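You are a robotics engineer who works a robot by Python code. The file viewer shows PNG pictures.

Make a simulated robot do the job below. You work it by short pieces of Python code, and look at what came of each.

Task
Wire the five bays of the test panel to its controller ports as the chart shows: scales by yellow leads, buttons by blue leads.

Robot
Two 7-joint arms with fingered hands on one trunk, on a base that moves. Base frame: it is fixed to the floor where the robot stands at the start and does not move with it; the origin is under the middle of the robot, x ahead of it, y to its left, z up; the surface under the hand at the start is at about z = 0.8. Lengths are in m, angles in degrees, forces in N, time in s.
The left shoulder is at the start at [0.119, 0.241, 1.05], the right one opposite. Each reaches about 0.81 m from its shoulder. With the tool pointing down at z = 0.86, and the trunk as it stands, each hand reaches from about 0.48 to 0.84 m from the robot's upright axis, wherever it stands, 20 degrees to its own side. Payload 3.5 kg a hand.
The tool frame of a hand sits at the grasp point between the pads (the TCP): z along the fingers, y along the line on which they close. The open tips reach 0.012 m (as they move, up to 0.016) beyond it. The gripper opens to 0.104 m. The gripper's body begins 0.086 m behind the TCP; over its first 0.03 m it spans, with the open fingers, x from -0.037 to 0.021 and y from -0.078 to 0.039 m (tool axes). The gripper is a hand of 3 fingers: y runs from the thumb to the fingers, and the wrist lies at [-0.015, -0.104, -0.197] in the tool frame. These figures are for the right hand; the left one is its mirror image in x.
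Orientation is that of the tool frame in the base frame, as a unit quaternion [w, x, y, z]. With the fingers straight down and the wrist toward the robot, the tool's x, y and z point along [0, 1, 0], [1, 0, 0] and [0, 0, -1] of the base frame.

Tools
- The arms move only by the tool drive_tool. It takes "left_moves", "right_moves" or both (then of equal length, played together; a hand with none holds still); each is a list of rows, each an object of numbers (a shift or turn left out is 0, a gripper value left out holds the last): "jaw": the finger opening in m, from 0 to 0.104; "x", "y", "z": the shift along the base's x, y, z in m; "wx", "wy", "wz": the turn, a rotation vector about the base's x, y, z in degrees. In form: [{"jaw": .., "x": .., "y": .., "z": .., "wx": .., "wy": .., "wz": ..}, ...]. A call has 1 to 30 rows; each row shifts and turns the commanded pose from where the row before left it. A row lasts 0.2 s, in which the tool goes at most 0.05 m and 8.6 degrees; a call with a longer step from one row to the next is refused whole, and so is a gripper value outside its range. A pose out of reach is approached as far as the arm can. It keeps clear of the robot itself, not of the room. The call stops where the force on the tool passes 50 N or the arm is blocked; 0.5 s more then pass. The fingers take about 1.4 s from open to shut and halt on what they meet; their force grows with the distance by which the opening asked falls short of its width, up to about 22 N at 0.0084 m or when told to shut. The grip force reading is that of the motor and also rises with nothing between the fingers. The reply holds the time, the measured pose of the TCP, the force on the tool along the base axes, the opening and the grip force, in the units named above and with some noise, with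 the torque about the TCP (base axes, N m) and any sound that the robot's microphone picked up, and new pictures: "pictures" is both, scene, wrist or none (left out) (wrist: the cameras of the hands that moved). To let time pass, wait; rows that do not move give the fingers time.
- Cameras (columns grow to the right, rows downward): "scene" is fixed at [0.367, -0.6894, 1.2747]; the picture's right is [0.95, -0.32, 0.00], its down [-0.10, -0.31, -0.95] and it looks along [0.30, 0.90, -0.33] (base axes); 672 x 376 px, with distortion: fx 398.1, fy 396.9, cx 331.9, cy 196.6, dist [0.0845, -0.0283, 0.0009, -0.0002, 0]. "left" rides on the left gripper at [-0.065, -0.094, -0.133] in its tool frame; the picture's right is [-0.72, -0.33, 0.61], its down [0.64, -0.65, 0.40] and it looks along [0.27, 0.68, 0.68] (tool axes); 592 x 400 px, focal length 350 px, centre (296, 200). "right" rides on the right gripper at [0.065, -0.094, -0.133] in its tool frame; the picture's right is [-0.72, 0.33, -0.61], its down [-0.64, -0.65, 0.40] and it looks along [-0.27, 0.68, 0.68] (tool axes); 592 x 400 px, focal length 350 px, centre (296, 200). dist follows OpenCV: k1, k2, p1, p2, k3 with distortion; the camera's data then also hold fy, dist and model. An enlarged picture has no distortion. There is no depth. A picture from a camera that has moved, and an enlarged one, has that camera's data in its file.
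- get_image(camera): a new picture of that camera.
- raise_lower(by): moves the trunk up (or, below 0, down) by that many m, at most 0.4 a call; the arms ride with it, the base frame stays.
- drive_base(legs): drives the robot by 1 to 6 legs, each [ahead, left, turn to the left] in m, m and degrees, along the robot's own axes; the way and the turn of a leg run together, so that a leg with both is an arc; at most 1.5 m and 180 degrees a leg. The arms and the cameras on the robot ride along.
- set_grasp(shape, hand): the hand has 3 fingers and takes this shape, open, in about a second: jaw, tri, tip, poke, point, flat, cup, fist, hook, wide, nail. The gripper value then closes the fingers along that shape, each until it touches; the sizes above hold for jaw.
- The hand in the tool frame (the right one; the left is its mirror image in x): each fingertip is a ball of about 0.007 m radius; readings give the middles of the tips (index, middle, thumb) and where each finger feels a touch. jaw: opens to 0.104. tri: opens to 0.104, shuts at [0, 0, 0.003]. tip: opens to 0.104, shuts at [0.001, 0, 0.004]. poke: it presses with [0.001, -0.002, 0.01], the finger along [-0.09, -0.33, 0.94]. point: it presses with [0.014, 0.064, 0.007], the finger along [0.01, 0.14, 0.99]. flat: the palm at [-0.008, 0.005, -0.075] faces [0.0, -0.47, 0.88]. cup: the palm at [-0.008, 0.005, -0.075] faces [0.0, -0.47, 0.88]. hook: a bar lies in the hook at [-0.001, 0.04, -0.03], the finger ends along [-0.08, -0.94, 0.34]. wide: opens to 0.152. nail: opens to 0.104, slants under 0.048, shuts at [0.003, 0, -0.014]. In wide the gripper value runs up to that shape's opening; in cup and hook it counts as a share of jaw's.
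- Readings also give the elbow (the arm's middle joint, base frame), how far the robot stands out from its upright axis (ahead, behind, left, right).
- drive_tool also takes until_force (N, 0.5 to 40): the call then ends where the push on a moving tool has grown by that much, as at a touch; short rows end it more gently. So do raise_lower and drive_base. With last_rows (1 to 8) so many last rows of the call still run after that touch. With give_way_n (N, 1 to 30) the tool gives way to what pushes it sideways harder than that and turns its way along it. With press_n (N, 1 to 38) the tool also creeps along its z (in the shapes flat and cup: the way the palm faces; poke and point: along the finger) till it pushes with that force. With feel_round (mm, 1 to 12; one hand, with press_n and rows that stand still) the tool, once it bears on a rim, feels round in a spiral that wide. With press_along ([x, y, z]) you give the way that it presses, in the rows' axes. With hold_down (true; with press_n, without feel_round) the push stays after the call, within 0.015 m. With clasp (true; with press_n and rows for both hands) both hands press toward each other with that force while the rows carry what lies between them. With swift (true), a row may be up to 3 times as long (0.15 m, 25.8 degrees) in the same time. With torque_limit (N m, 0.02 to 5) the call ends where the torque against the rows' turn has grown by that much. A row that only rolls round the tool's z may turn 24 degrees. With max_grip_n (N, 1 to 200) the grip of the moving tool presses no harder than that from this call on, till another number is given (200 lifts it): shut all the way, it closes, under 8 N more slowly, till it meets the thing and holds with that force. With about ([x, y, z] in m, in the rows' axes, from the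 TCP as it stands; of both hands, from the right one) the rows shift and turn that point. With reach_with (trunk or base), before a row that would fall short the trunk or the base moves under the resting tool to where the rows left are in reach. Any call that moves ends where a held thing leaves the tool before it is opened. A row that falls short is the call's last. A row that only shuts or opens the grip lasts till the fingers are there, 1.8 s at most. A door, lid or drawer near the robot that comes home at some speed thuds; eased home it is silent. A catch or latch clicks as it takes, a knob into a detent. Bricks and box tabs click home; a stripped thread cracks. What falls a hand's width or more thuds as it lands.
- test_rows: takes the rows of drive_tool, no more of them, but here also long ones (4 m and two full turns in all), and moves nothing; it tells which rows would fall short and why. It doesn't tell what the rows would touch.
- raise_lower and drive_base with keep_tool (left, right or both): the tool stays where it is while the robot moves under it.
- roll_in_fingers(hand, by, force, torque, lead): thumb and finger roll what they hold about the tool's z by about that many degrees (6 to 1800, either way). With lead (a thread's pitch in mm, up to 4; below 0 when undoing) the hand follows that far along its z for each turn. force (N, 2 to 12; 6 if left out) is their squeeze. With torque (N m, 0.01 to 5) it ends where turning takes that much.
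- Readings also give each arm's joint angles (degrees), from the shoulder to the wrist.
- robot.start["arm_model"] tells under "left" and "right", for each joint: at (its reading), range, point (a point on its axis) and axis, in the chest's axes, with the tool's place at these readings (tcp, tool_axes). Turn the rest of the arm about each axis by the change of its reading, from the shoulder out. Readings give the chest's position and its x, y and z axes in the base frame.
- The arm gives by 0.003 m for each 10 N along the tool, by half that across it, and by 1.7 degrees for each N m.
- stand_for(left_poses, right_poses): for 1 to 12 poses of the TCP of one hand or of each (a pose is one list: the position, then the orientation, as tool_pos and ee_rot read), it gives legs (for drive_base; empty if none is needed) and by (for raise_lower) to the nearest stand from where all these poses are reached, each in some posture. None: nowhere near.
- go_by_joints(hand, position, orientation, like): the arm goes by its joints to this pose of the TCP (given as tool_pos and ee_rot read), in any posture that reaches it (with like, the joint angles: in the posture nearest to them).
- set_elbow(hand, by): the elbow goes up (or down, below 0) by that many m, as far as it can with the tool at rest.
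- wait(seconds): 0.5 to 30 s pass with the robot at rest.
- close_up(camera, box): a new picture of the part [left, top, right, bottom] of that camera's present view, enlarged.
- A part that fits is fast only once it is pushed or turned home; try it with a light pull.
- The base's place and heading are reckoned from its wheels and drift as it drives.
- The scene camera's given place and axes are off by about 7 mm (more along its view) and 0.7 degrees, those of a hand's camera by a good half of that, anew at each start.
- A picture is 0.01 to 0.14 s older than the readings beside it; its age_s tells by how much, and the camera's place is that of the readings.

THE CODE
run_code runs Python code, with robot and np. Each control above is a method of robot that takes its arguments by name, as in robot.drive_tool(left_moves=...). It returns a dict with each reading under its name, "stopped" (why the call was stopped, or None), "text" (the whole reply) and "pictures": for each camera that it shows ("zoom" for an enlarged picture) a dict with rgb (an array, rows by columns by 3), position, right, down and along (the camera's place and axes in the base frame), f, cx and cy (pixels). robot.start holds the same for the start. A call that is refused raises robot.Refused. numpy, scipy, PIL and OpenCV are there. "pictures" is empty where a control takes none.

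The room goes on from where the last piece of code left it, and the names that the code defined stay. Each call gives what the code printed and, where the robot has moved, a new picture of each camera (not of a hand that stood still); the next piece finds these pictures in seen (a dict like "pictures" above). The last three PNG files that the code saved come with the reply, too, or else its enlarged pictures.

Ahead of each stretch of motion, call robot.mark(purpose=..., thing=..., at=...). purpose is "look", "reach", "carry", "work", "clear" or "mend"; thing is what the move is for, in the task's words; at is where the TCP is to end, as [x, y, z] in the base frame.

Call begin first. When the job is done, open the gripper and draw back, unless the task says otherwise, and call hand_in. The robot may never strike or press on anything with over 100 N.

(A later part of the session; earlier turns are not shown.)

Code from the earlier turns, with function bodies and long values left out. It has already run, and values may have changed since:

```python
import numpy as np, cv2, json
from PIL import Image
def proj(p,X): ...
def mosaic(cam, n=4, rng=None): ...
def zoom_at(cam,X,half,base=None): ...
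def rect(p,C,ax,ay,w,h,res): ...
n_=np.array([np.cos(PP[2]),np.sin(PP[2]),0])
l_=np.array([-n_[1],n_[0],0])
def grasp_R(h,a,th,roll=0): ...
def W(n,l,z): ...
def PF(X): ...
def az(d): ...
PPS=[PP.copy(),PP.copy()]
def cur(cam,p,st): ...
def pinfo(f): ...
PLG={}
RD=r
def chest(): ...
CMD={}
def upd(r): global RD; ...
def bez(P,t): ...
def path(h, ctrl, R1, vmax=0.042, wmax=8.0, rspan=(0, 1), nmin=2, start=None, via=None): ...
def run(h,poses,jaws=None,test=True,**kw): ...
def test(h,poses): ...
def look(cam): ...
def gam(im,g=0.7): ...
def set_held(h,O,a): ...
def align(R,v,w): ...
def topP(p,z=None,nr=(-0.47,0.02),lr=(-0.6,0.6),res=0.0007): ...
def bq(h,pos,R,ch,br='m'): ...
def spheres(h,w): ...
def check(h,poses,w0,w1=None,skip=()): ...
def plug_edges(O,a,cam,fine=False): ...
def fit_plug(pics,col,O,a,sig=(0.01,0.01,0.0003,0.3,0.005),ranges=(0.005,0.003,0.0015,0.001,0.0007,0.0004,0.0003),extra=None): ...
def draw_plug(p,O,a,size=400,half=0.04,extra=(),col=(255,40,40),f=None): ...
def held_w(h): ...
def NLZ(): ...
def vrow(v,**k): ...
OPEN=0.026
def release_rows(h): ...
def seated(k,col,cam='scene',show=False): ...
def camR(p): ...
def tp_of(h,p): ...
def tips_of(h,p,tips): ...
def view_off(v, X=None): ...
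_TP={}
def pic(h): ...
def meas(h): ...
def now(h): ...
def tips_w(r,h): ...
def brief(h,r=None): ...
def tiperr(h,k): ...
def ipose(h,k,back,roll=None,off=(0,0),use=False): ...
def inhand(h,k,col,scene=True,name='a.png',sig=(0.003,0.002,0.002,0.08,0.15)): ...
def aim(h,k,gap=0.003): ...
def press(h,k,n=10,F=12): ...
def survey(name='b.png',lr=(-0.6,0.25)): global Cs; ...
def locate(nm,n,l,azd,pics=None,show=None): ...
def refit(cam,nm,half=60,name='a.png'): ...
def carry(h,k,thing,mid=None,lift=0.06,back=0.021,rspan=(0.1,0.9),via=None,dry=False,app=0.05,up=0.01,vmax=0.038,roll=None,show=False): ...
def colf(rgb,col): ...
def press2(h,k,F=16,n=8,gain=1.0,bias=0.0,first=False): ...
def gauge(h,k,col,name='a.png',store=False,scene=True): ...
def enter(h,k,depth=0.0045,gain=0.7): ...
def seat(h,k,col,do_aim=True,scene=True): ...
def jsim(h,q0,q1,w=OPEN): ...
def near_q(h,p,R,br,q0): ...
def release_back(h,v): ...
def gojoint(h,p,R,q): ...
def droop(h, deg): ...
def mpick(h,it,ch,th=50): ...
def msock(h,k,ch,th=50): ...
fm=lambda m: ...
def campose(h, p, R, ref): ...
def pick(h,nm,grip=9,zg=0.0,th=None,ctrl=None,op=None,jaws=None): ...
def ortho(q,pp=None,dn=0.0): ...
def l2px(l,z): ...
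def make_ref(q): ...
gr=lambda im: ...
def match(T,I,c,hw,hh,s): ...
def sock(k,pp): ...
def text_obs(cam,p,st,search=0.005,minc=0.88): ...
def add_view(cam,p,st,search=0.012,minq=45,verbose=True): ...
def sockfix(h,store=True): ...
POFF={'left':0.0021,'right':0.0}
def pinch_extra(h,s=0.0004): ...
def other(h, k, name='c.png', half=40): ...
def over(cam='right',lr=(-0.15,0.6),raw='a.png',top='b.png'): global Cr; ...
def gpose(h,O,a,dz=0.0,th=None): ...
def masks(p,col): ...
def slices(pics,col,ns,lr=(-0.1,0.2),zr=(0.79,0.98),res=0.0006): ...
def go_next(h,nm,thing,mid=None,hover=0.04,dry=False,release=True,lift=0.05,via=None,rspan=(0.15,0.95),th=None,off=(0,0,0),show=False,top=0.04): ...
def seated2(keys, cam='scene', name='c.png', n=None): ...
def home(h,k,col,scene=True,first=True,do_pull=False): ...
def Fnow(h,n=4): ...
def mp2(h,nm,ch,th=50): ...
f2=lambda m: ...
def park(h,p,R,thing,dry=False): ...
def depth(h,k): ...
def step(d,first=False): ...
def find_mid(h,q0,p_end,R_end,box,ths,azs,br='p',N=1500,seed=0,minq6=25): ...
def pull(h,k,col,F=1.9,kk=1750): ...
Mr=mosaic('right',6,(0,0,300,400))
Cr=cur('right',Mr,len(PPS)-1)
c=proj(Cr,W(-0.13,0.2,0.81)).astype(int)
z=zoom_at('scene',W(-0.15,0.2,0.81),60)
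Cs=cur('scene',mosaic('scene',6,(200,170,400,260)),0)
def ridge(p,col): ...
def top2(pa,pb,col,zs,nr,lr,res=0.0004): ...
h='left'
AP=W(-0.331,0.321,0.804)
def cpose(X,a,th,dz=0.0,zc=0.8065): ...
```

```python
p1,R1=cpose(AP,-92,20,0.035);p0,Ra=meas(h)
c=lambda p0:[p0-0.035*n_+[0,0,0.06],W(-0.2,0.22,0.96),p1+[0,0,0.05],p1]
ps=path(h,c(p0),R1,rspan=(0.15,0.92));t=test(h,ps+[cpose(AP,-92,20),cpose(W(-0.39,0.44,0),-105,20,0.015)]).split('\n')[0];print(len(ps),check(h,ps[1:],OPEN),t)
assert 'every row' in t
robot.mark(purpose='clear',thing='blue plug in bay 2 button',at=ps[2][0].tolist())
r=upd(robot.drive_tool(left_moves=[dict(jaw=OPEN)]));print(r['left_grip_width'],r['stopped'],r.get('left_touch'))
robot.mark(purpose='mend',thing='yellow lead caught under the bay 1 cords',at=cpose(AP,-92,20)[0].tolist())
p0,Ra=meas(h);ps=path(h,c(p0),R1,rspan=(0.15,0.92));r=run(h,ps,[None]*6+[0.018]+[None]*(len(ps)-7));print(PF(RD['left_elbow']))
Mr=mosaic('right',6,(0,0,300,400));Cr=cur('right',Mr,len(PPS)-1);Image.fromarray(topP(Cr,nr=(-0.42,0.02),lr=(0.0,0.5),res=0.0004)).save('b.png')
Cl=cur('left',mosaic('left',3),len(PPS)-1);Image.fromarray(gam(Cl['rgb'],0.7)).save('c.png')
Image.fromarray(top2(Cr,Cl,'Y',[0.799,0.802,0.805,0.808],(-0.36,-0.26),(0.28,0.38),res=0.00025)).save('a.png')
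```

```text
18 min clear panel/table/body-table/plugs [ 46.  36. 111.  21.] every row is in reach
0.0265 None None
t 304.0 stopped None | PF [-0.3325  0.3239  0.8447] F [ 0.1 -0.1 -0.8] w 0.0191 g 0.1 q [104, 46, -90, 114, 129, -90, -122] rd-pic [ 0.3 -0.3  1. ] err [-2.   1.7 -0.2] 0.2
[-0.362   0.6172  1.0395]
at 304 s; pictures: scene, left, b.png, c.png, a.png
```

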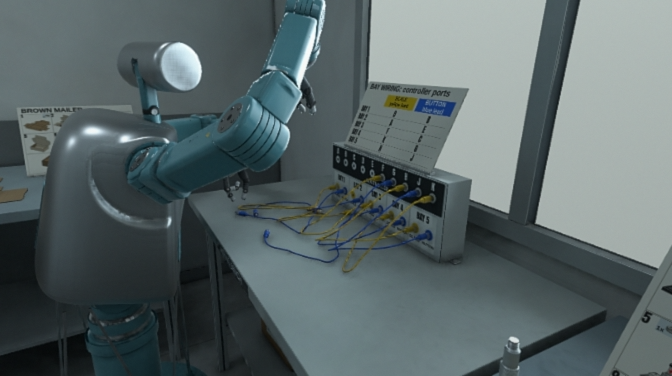

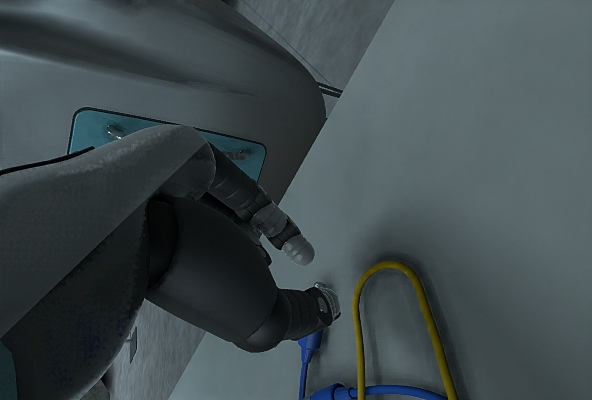

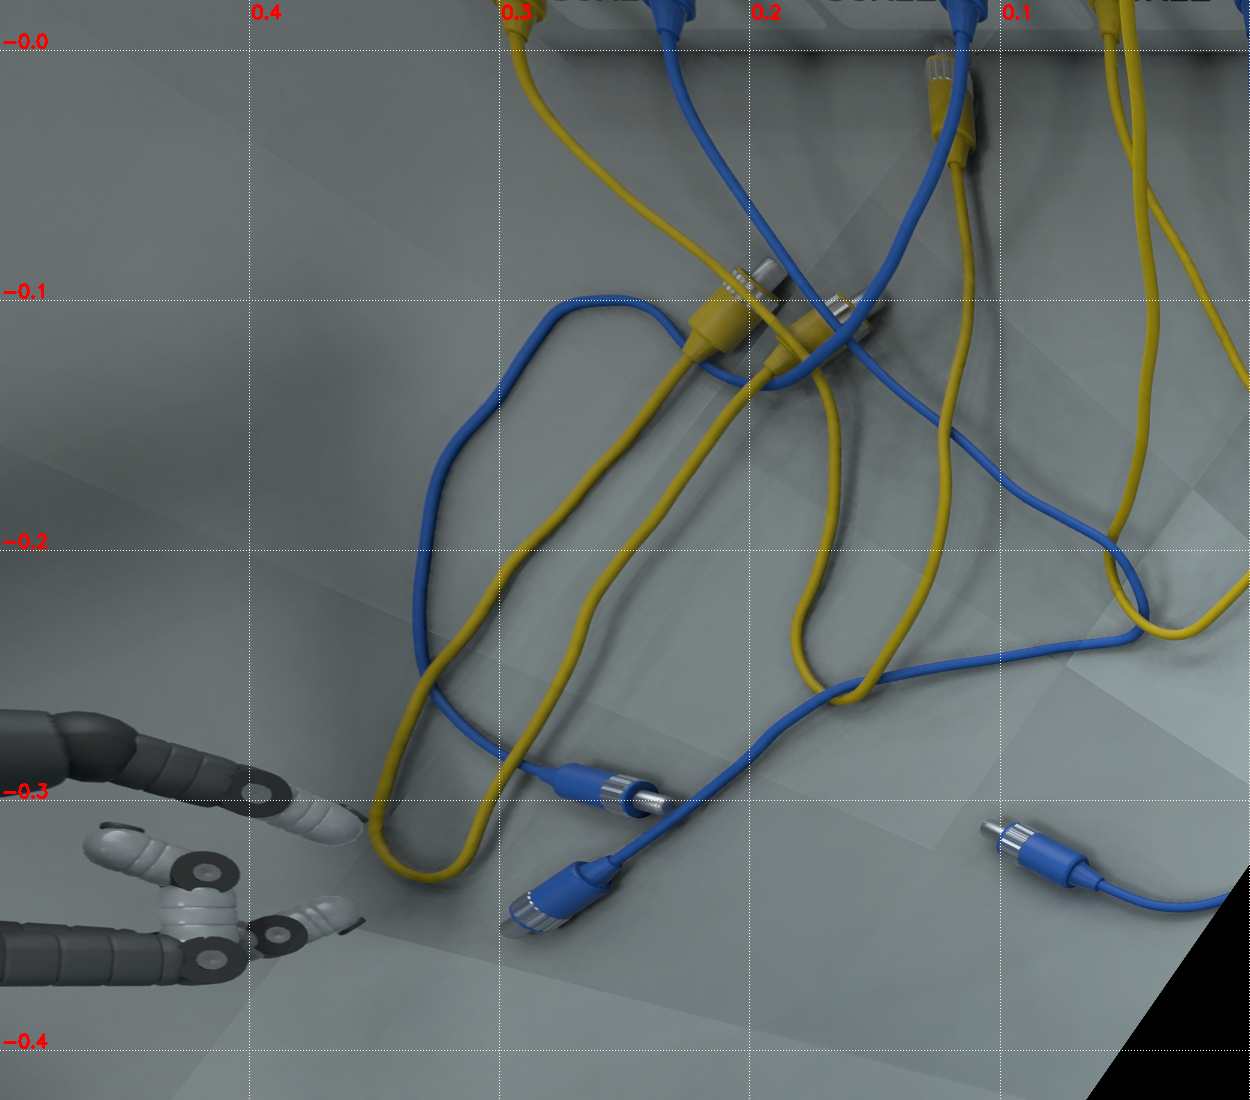

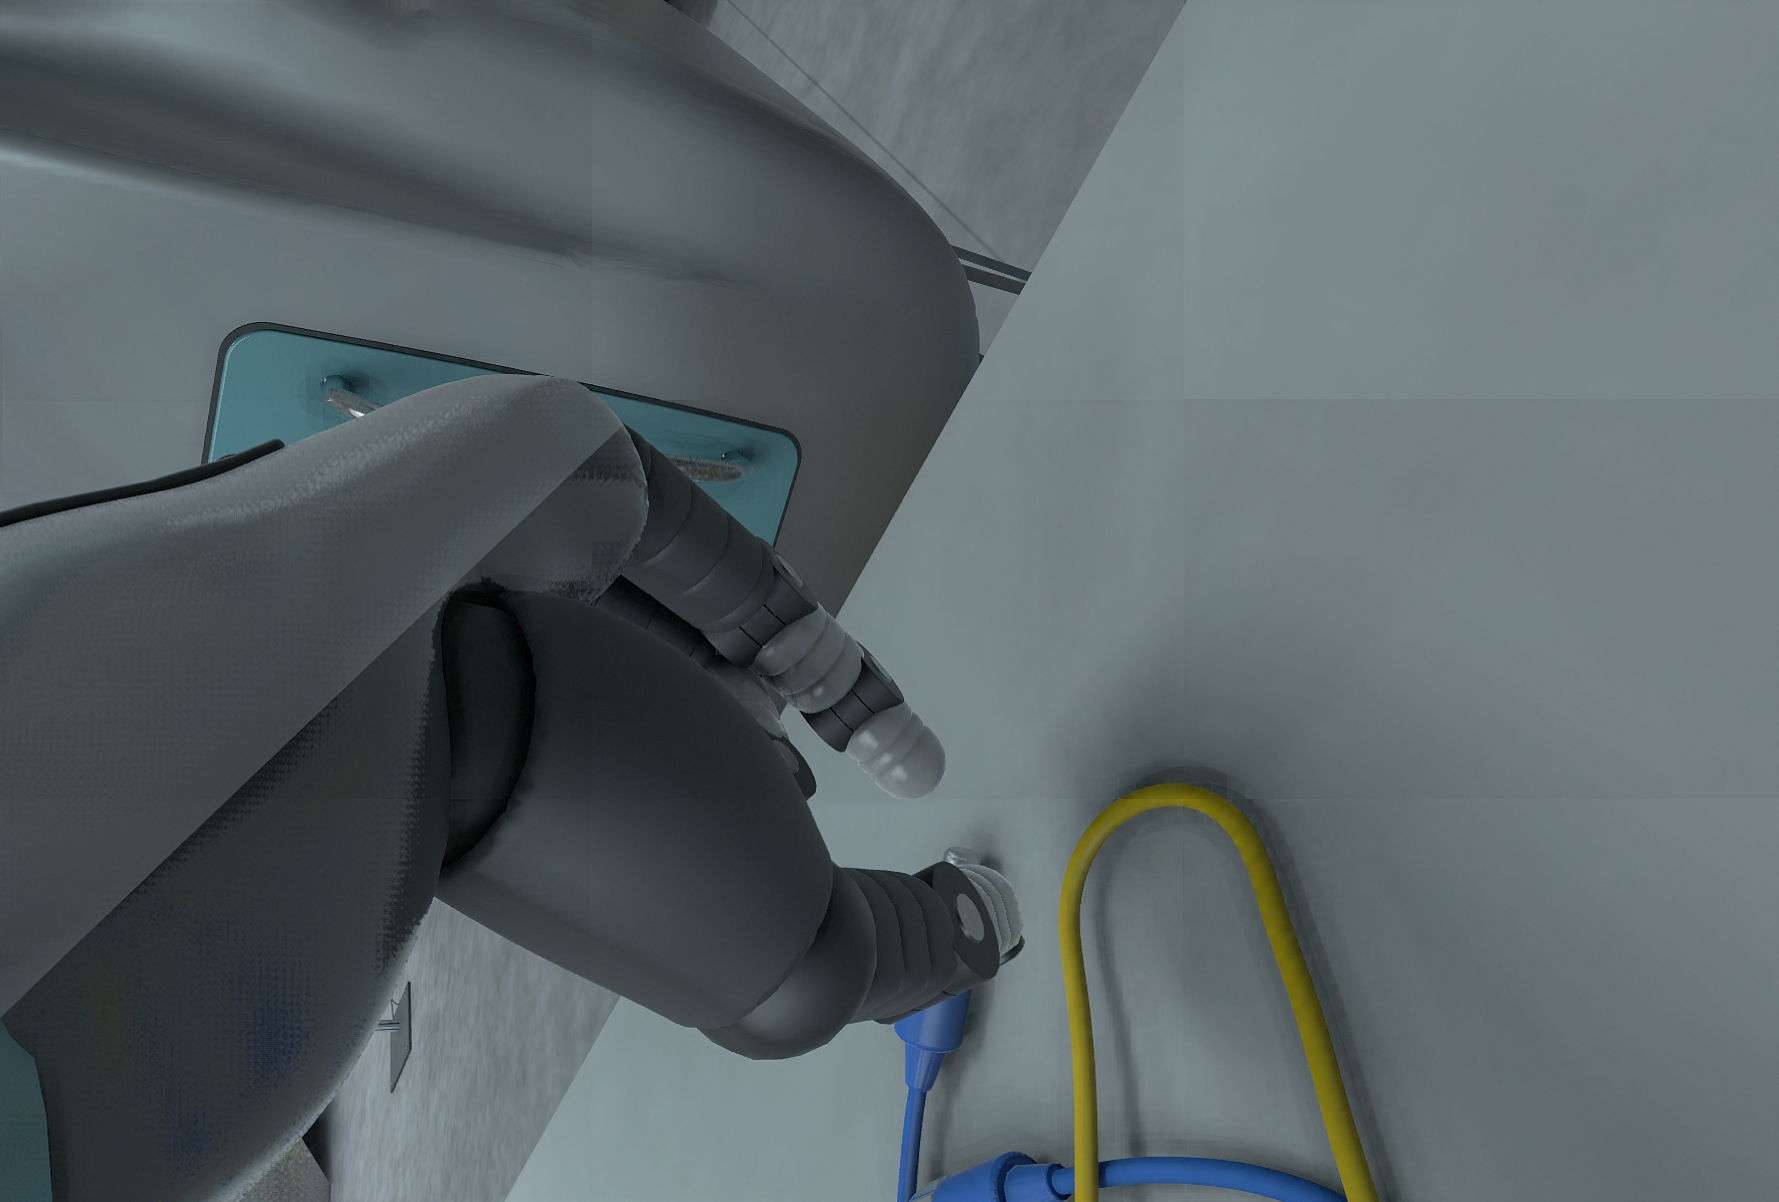

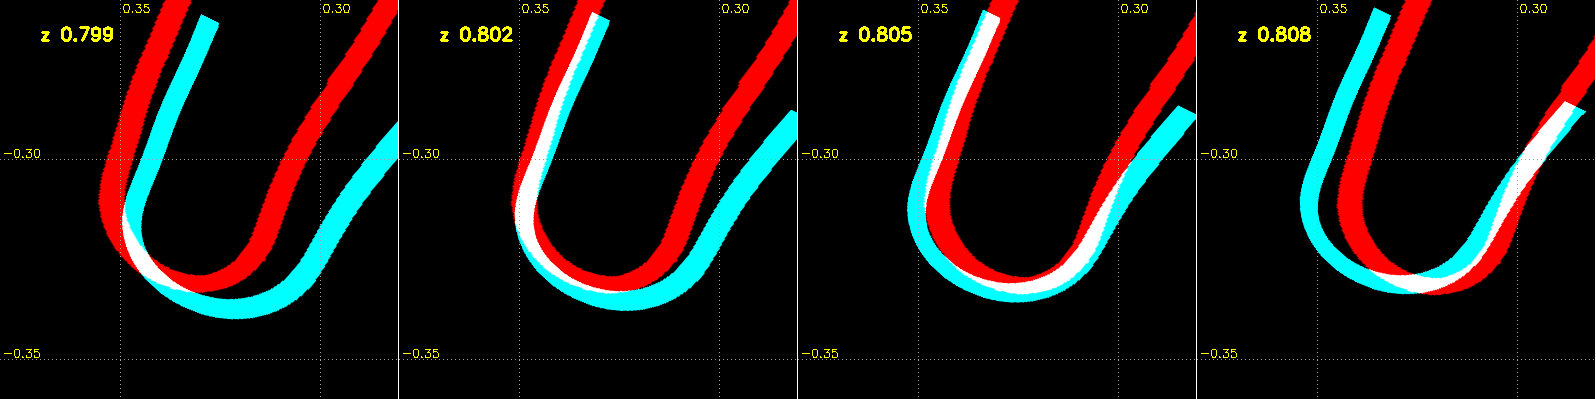

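```python
AP=W(-0.333,0.324,0.8045);p,R=cpose(AP,-92,20,zc=0.8068)
r=run(h,path(h,[p+[0,0,0.015],p],R,vmax=0.016));print(PF(tips_w(RD,h)).round(4))
d=p-meas(h)[0];rows=[]
if d[2]<-0.0008 and r['left_force'][2]<1.5 and not r.get('left_touch'): rows=[vrow([0,0,d[2]])]
r=upd(robot.drive_tool(left_moves=rows+[dict(jaw=0.0),dict(),dict()],max_grip_n=6));CMD.pop(h,None);brief(h);print(r['left_fingertips'],PF(tips_w(RD,h)).round(4))
z=zoom_at('left',AP,60,pic(h));z2=zoom_at('right',AP,30,look('right')[0]);Image.fromarray(np.hstack([gam(z['rgb'],0.7),gam(z2['rgb'],0.7)])).save('a.png')
```

```text
t 305.0 stopped None | PF [-0.3319  0.3241  0.8125] F [0.5 0.9 3.3] w 0.0192 g 0.0 q [100, 46, -91, 113, 125, -88, -124] rd-pic [-1.1 -0.6  0.3] err [ 0.6 -1.1  2.3] 0.2
   > left_touch: [[-0.003, 0.0168, 0.0119], -, -]
[[-0.3472  0.324   0.8086]
 [-0.3275  0.3318  0.8604]
 [-0.3146  0.322   0.8091]]
t 306.2 stopped None | PF [-0.3316  0.325   0.8113] F [0.2 0.6 5.1] w 0.0 g 0.0 q [100, 46, -91, 113, 125, -88, -124] rd-pic [-1.5 -2.3  1.1] 
   > left_touch: [[-0.0047, 0.01, 0.0122], -, [-0.0038, -0.0115, 0.0137]]
[[-0.0012, 0.0064, 0.0051], [0.0091, -0.0042, -0.0476], [-0.0003, -0.0094, 0.0036]] [[-0.3381  0.3246  0.8061]
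 [-0.3272  0.3326  0.8591]
 [-0.3223  0.3237  0.8078]]
at 306 s; pictures: scene, left, a.png
```

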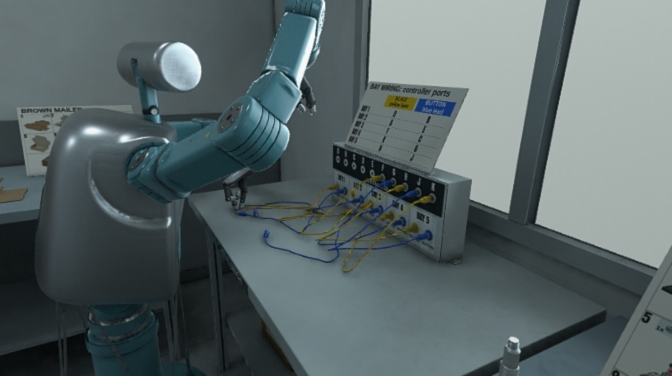

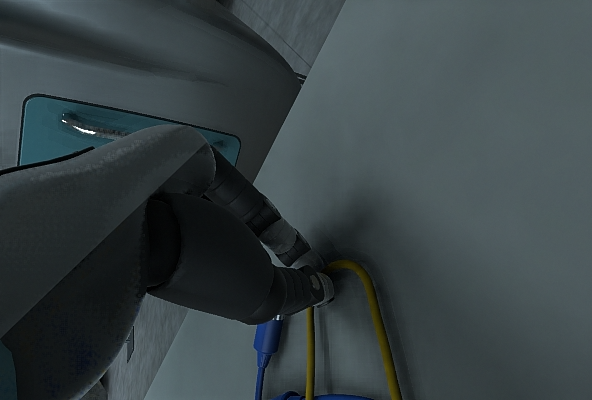

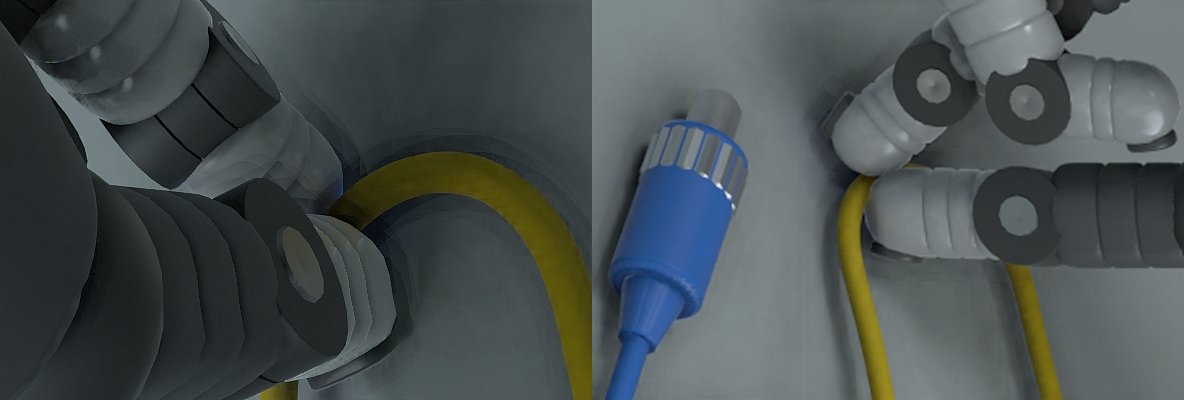

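```python
p0,Ra=meas(h);tgt=p0+NLZ()@np.array([-0.058,0.078,0])
robot.mark(purpose='mend',thing='yellow lead caught under the bay 1 cords',at=tgt.tolist())
ps=path(h,[p0+NLZ()@np.array([-0.04,0.03,0]),tgt],Ra,vmax=0.014);print(len(ps),test(h,ps).split('\n')[0])
r=run(h,ps,press_n=2,press_along=[0,0,-1])
Mr=mosaic('right',6,(0,0,300,400));Cr=cur('right',Mr,len(PPS)-1);Image.fromarray(topP(Cr,nr=(-0.44,0.02),lr=(0.0,0.5),res=0.0004)).save('b.png')
z=zoom_at('scene',W(-0.18,0.25,0.81),65);Image.fromarray(cv2.resize(gam(z['rgb'],0.7),None,fx=2,fy=2,interpolation=cv2.INTER_CUBIC)).save('a.png')
```

```text
9 every row is in reach
t 308.6 stopped None | PF [-0.3911  0.4013  0.812 ] F [ 1.2 -0.9  2.4] w 0.0 g 5.8 q [97, 65, -90, 127, 124, -90, -127] rd-pic [-0.6  1.1  1.2] 
   > left_touch: [[-0.0042, 0.009, 0.0121], -, [-0.0041, -0.0116, 0.0134]]
at 309 s; pictures: scene, left, b.png, a.png
```

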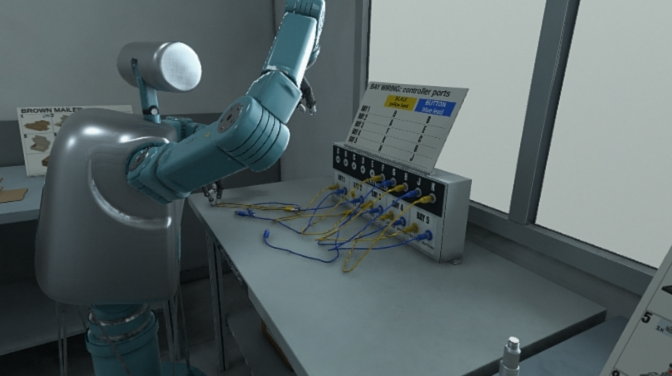

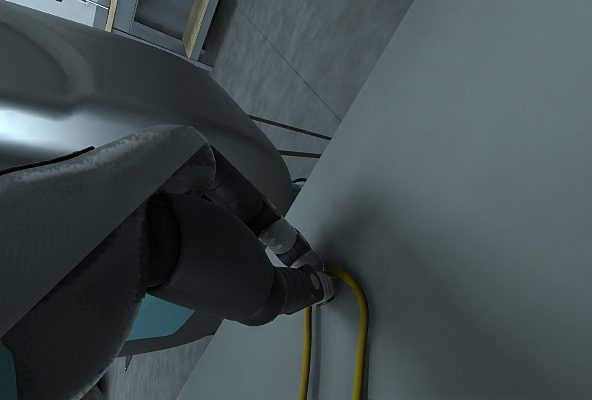

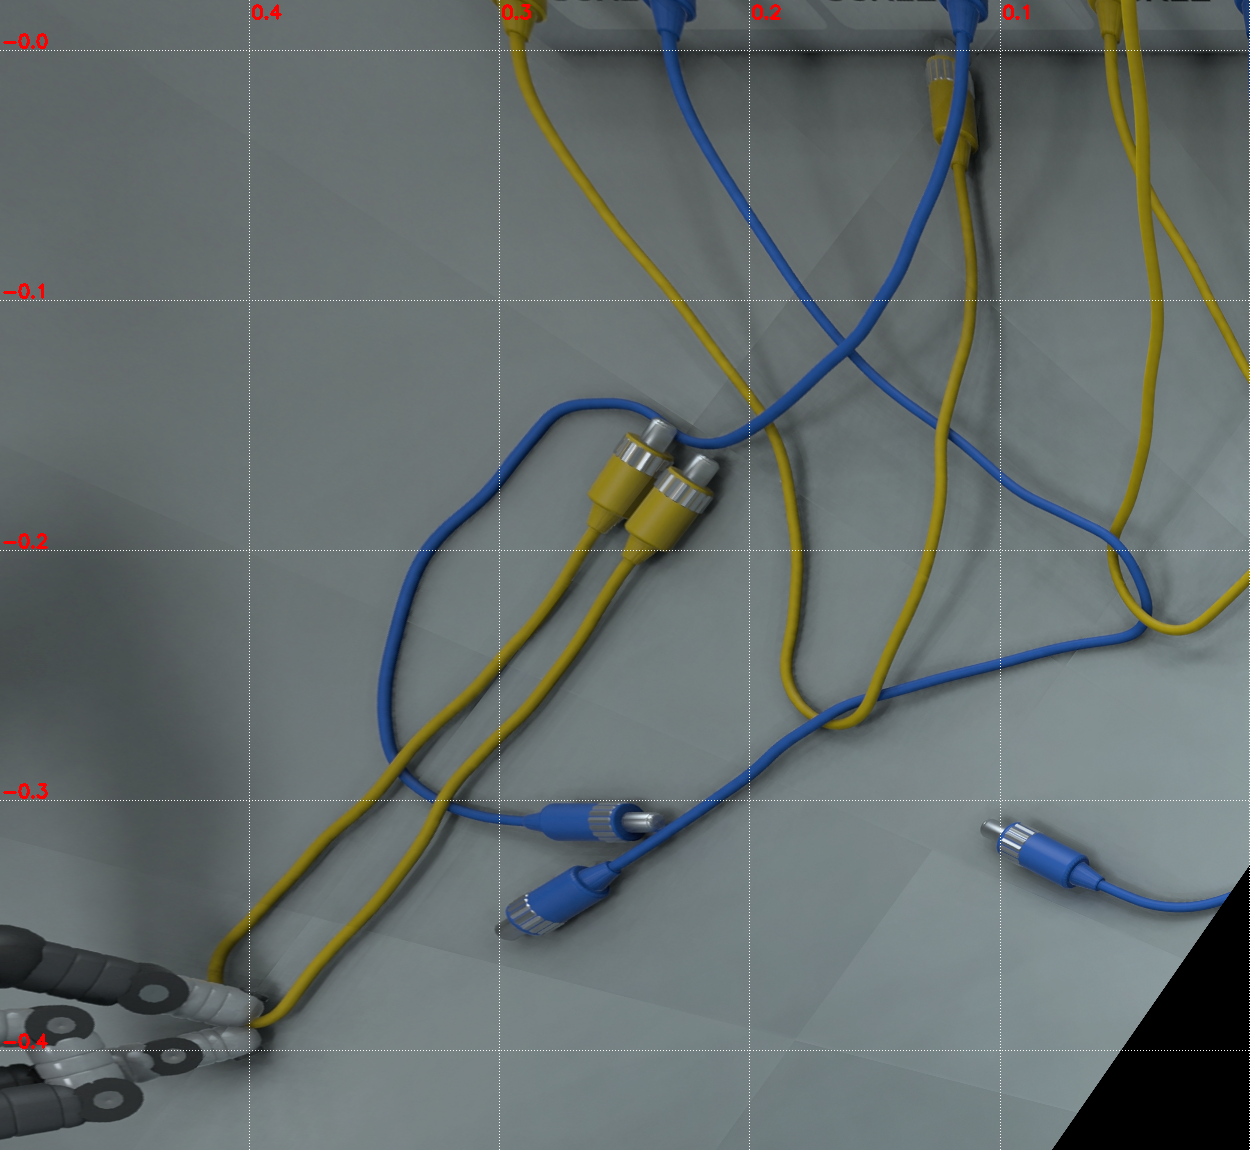

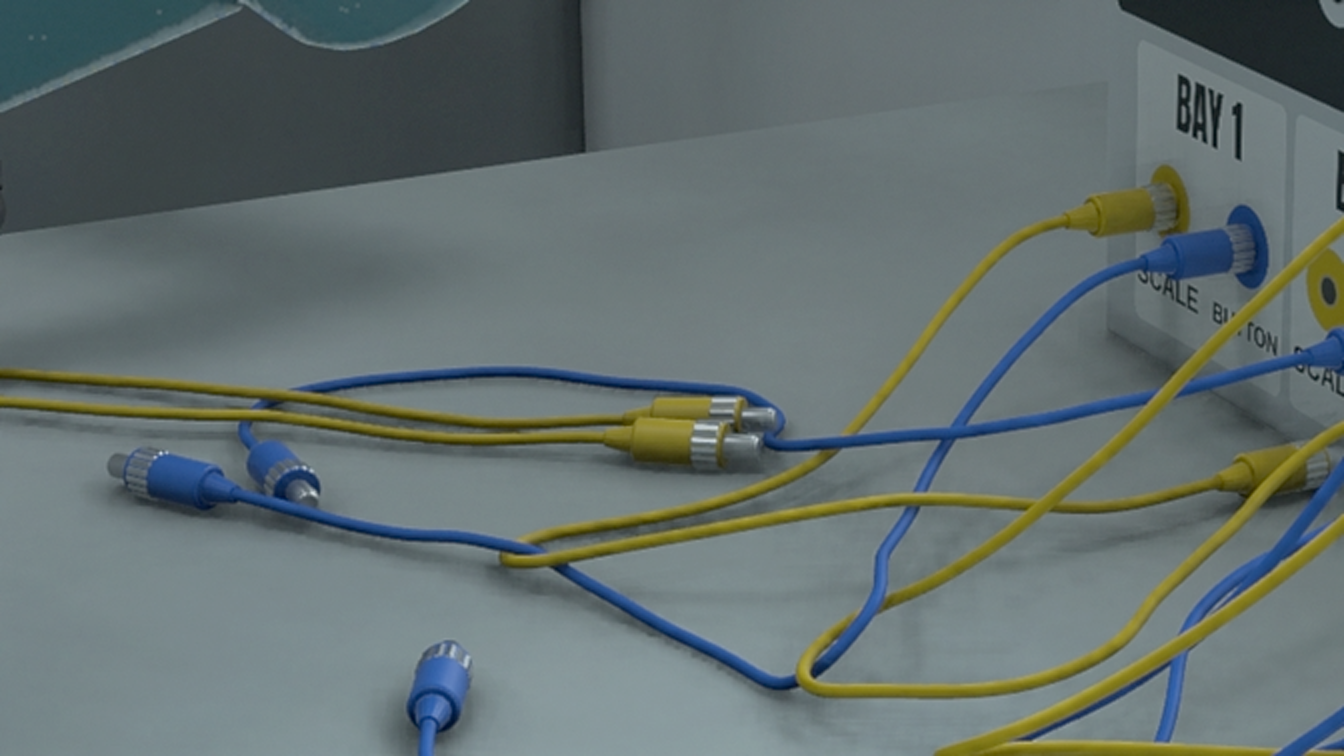

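```python
Cs=cur('scene',mosaic('scene',6,(200,160,420,260)),0)
im=locate('Y4b',-0.021,0.117,9,pics=[Cr]);f=PLG['Y4b']
g=fit_plug([Cr,Cs],'Y',f['O'],f['a'],sig=(0.005,0.005,0.002,0.2,0.1),ranges=(0.003,0.0015,0.001,0.001));print(pinfo(g))
Image.fromarray(np.hstack([im,draw_plug(Cr,g['O'],g['a'],400,0.05),draw_plug(Cs,g['O'],g['a'],400,0.05)])).save('c.png')
s=slices([Cr,Cs],'B',[-0.055,-0.07,-0.085,-0.1,-0.115,-0.13],lr=(0.04,0.22),zr=(0.79,0.89),res=0.0004)
Image.fromarray(np.vstack([np.hstack(s[:3]),np.hstack(s[3:])])).save('a.png')
```

```text
Y4b O [-0.0103  0.1185  0.805 ] az 6.3 pitch -0.0 n [24, 7, 7, 15, 0, 0, 0] res [0.02, 0.25, 0.11, 0.01, None, None, None] sd [0.3 0.2 0.3 0.8 0.2]
O [-0.0109  0.1184  0.8049] az 7.7 pitch -2.8 n [42, 16, 15, 29, 0, 0, 0] res [0.02, 0.05, -0.05, -0.08, None, None, None] sd [0.2 0.2 0.2 0.9 0.9]
at 309 s; pictures: c.png, a.png
```

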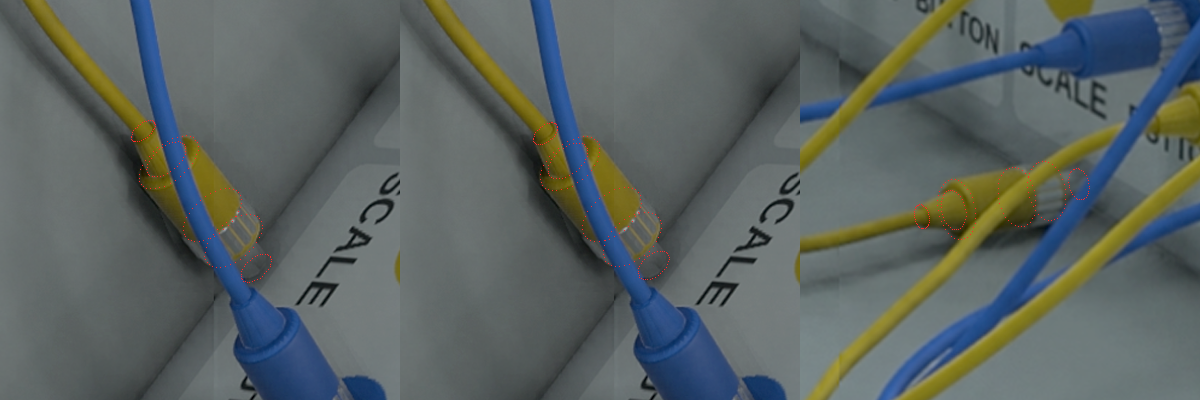

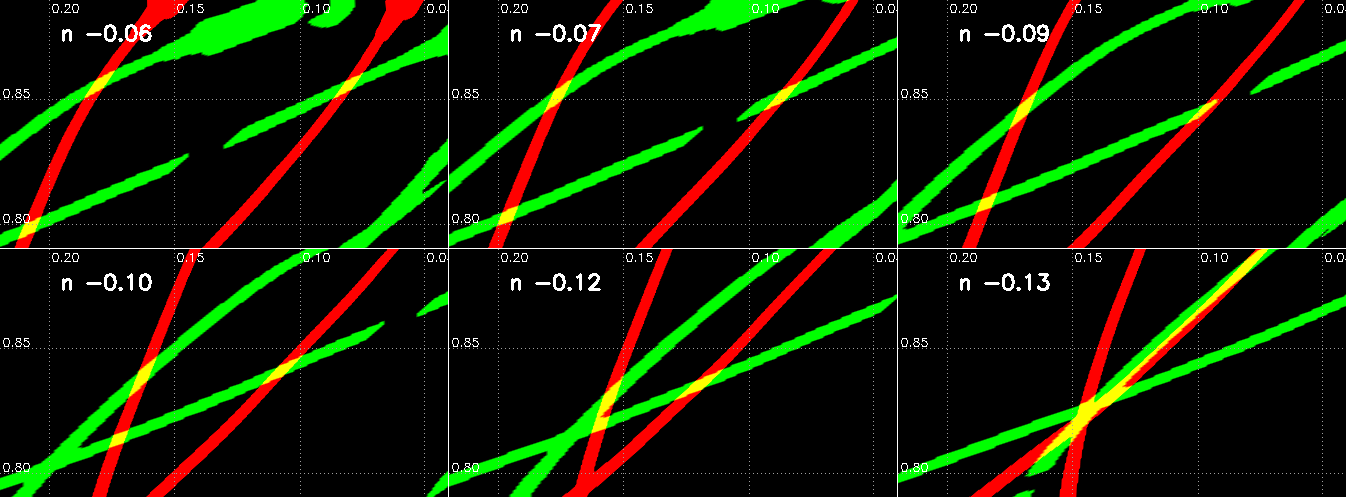

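```python
h='left';PLG['Y4b']=g;p1,R1=gpose(h,g['O'],az(2),0.043);p1=p1+0.017*l_-0.004*n_;p0,Ra=meas(h)
print(PF(p1),bq(h,p1,R1,chest()))
c=lambda p0:[p0+[0,0,0.09],W(-0.25,0.25,0.97),p1-0.03*n_+[0,0,0.06],p1]
ps=path(h,c(p0),R1,rspan=(0.1,0.85));t=test(h,ps).split('\n')[0];print(len(ps),check(h,ps[2:],0.022),t);assert 'every row' in t
robot.mark(purpose='clear',thing='yellow lead just freed',at=ps[2][0].tolist())
r=upd(robot.drive_tool(left_moves=[dict(jaw=0.014,z=0.001)]));print(r['left_grip_width'],r['stopped'],r.get('left_touch'))
robot.mark(purpose='reach',thing='yellow lead of bay 1, free end',at=gpose(h,g['O'],az(2))[0].tolist())
p0,Ra=meas(h);ps=path(h,c(p0),R1,rspan=(0.1,0.85));r=run(h,ps,[None]*3+[0.023]+[None]*(len(ps)-4));print(PF(RD['left_elbow']))
refit(h,'Y4b');Image.fromarray(gam(mosaic('left',2)['rgb'],0.7)).save('c.png')
Mr=mosaic('right',4,(0,0,300,400));Cr=cur('right',Mr,len(PPS)-1);Image.fromarray(topP(Cr,nr=(-0.44,0.02),lr=(0.0,0.5),res=0.0005)).save('b.png')
```

```text
[-0.0359  0.1361  0.8516] (41, [97, 19, -88, 90, 41, -40, -15], [-0.3, 0.49, 1.0], 85)
20 min clear panel/table/body-table/plugs [26. 43. 71.  0.] every row is in reach
0.011 None None
t 314.0 stopped None | PF [-0.0381  0.1372  0.8507] F [-0.3 -0.1  0.5] w 0.0241 g 0.0 q [99, 19, -91, 90, 41, -39, -12] rd-pic [-0.5 -1.4  0.5] err [-2.2  1.1 -0.9] 0.2
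[-0.295   0.4891  1.0099]
Y4b O [-0.0092  0.118   0.805 ] az 9.7 pitch -1.6 n [24, 5, 5, 11, 5, 1, 5] res [-0.0, -0.03, 0.08, -0.01, -0.22, 0.26, 0.03] sd [0.6 0.5 0.3 0.5 0.3] moved [ 1.7 -0.3 -0. ]
at 314 s; pictures: scene, left, a.png, c.png, b.png
```

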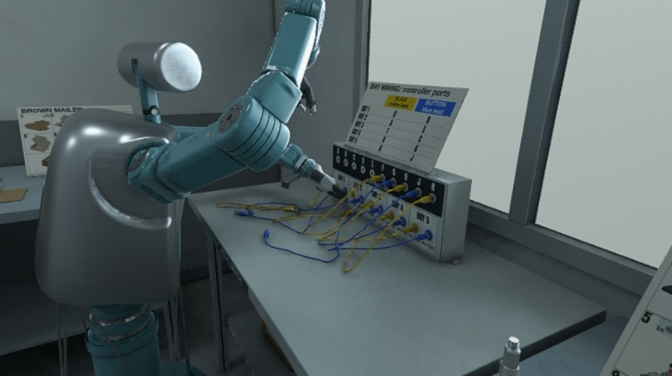

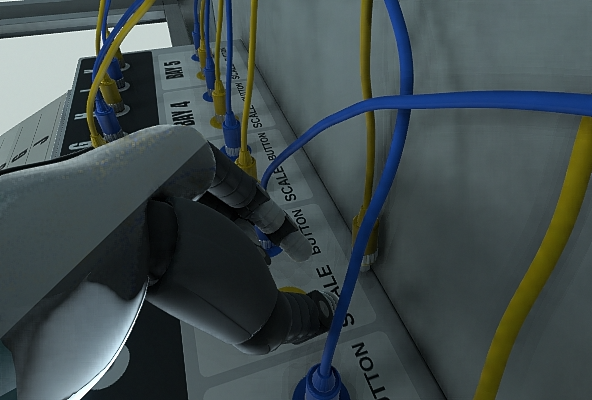

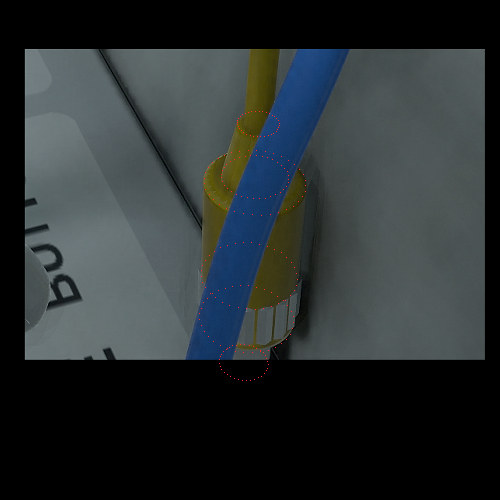

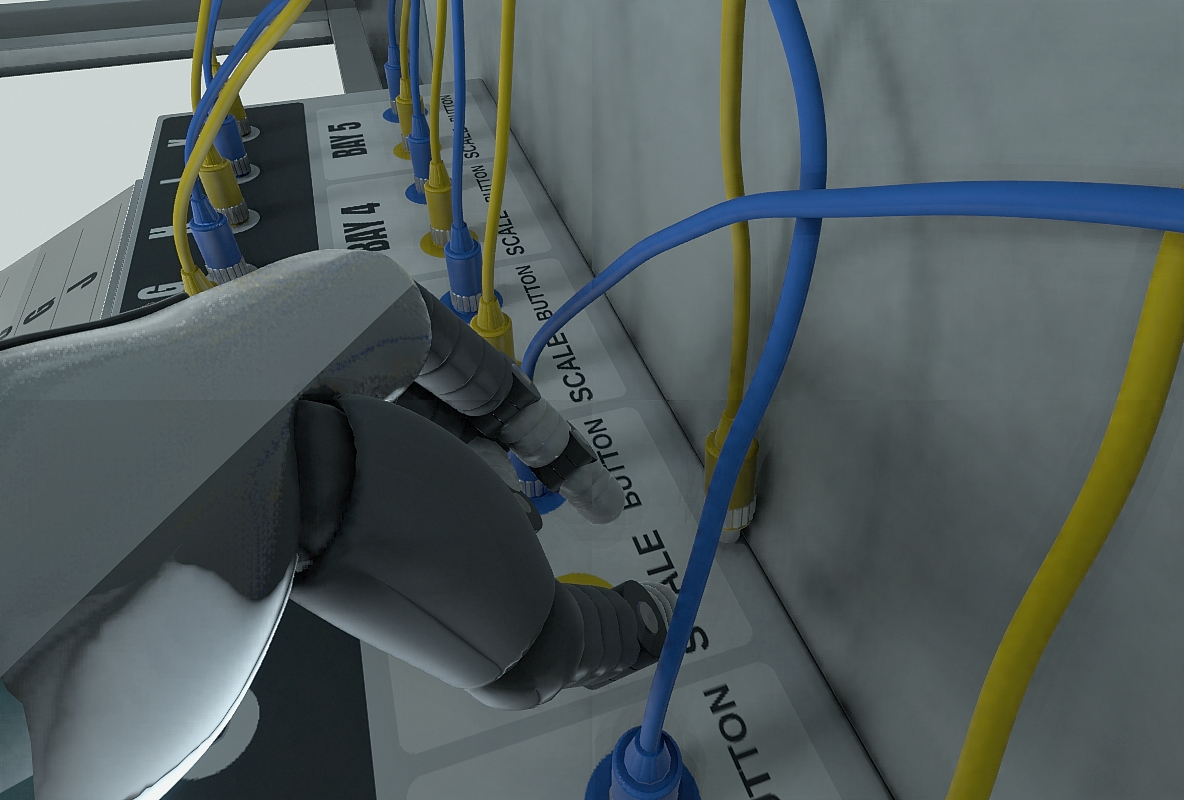

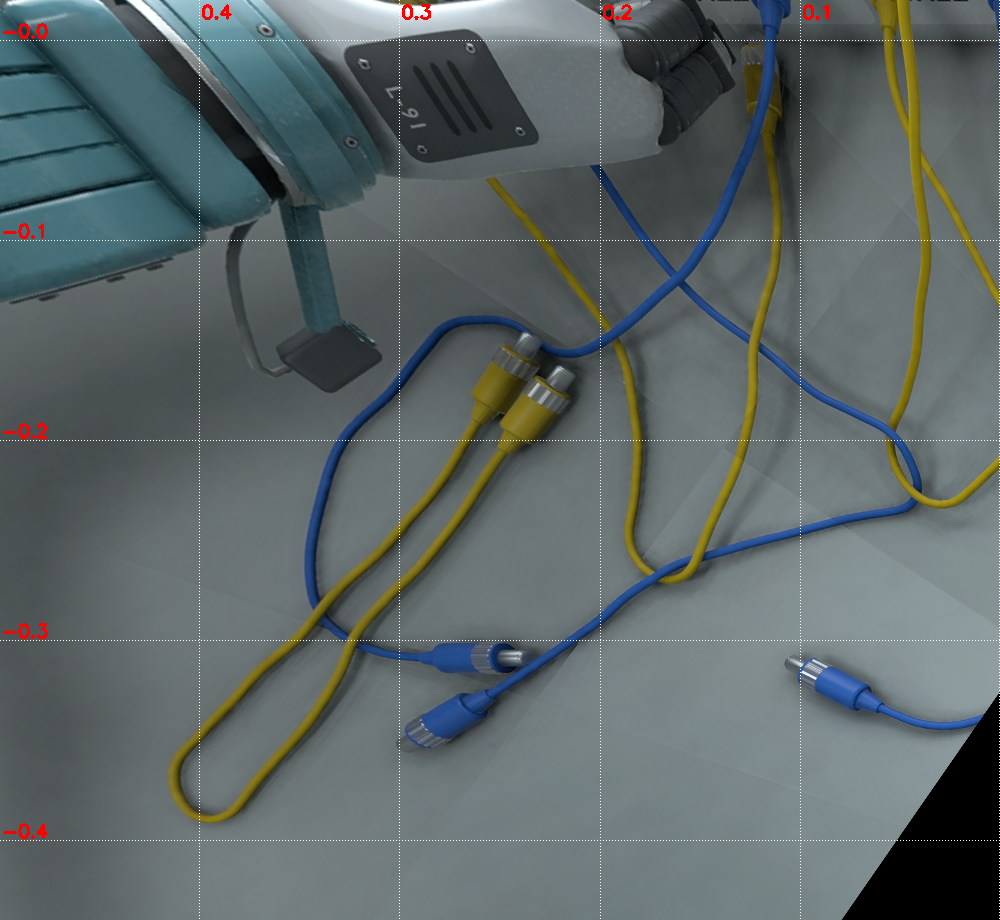

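```python
import inspect
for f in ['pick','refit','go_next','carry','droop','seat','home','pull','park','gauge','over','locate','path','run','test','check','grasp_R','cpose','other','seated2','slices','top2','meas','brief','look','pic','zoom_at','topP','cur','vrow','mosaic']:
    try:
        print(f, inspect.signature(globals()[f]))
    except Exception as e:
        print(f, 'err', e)
p=PLG['Y4b']
print({k:(np.round(v,4) if isinstance(v,np.ndarray) else v) for k,v in p.items() if k not in ('Ms','fit')  and not isinstance(v,dict)})
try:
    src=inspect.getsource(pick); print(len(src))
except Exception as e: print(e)
```

```text
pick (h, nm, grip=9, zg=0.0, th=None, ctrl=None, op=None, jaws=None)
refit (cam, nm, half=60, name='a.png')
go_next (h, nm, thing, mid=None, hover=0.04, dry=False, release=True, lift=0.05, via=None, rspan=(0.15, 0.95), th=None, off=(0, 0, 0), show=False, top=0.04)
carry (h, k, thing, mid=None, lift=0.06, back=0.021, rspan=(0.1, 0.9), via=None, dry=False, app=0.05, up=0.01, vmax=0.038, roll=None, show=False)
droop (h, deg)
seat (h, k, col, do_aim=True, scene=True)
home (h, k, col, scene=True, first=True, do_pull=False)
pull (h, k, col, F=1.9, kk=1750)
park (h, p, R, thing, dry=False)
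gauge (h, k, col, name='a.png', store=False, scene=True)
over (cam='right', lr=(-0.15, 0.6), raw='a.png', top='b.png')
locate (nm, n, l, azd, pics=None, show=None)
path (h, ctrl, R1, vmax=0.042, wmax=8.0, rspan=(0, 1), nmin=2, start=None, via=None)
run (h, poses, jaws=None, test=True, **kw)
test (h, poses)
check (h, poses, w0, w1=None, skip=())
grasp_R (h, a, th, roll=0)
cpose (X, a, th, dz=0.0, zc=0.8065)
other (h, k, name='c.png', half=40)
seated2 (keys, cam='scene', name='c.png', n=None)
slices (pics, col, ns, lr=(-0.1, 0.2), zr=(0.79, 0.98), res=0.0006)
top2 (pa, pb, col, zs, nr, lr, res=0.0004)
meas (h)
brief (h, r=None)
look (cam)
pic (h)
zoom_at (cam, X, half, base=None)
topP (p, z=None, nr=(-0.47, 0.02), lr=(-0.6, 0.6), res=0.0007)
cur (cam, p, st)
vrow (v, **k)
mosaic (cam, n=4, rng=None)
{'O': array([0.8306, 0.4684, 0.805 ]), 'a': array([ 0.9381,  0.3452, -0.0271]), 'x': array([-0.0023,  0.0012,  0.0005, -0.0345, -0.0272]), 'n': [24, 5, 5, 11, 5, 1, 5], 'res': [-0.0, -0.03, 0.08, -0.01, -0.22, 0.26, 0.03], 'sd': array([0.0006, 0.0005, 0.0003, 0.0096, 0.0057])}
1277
at 314 s; pictures: none, as the robot has not moved
```

```python
from PIL import Image
pl=look('left'); pr=look('right'); ps=look('scene')
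def g(p):
    return p['rgb'] if isinstance(p,dict) and 'rgb' in p else p
print(type(pl), list(pl.keys()) if isinstance(pl,dict) else None)
Image.fromarray(g(pl)).resize((1184,800),Image.LANCZOS).save('a.png')
Image.fromarray(g(pr)).resize((1184,800),Image.LANCZOS).save('b.png')
Image.fromarray(g(ps)).resize((1344,752),Image.LANCZOS).save('c.png')
```

```text
<class 'tuple'> None
Traceback (most recent call last):
  File "code149", line 6, in <module>
    Image.fromarray(g(pl)).resize((1184,800),Image.LANCZOS).save('a.png')
    ~~~~~~~~~~~~~~~^^^^^^^
AttributeError: 'tuple' object has no attribute '__array_interface__'
at 314 s; pictures: none, as the robot has not moved
```

```python
pl=pic('left'); pr=pic('right'); ps_=robot.get_image(camera='scene')['pictures']['scene']
Image.fromarray(pl['rgb']).resize((1184,800),Image.LANCZOS).save('a.png')
Image.fromarray(pr['rgb']).resize((1184,800),Image.LANCZOS).save('b.png')
Image.fromarray(ps_['rgb']).resize((1344,752),Image.LANCZOS).save('c.png')
```

```text
at 314 s; pictures: a.png, b.png, c.png
```

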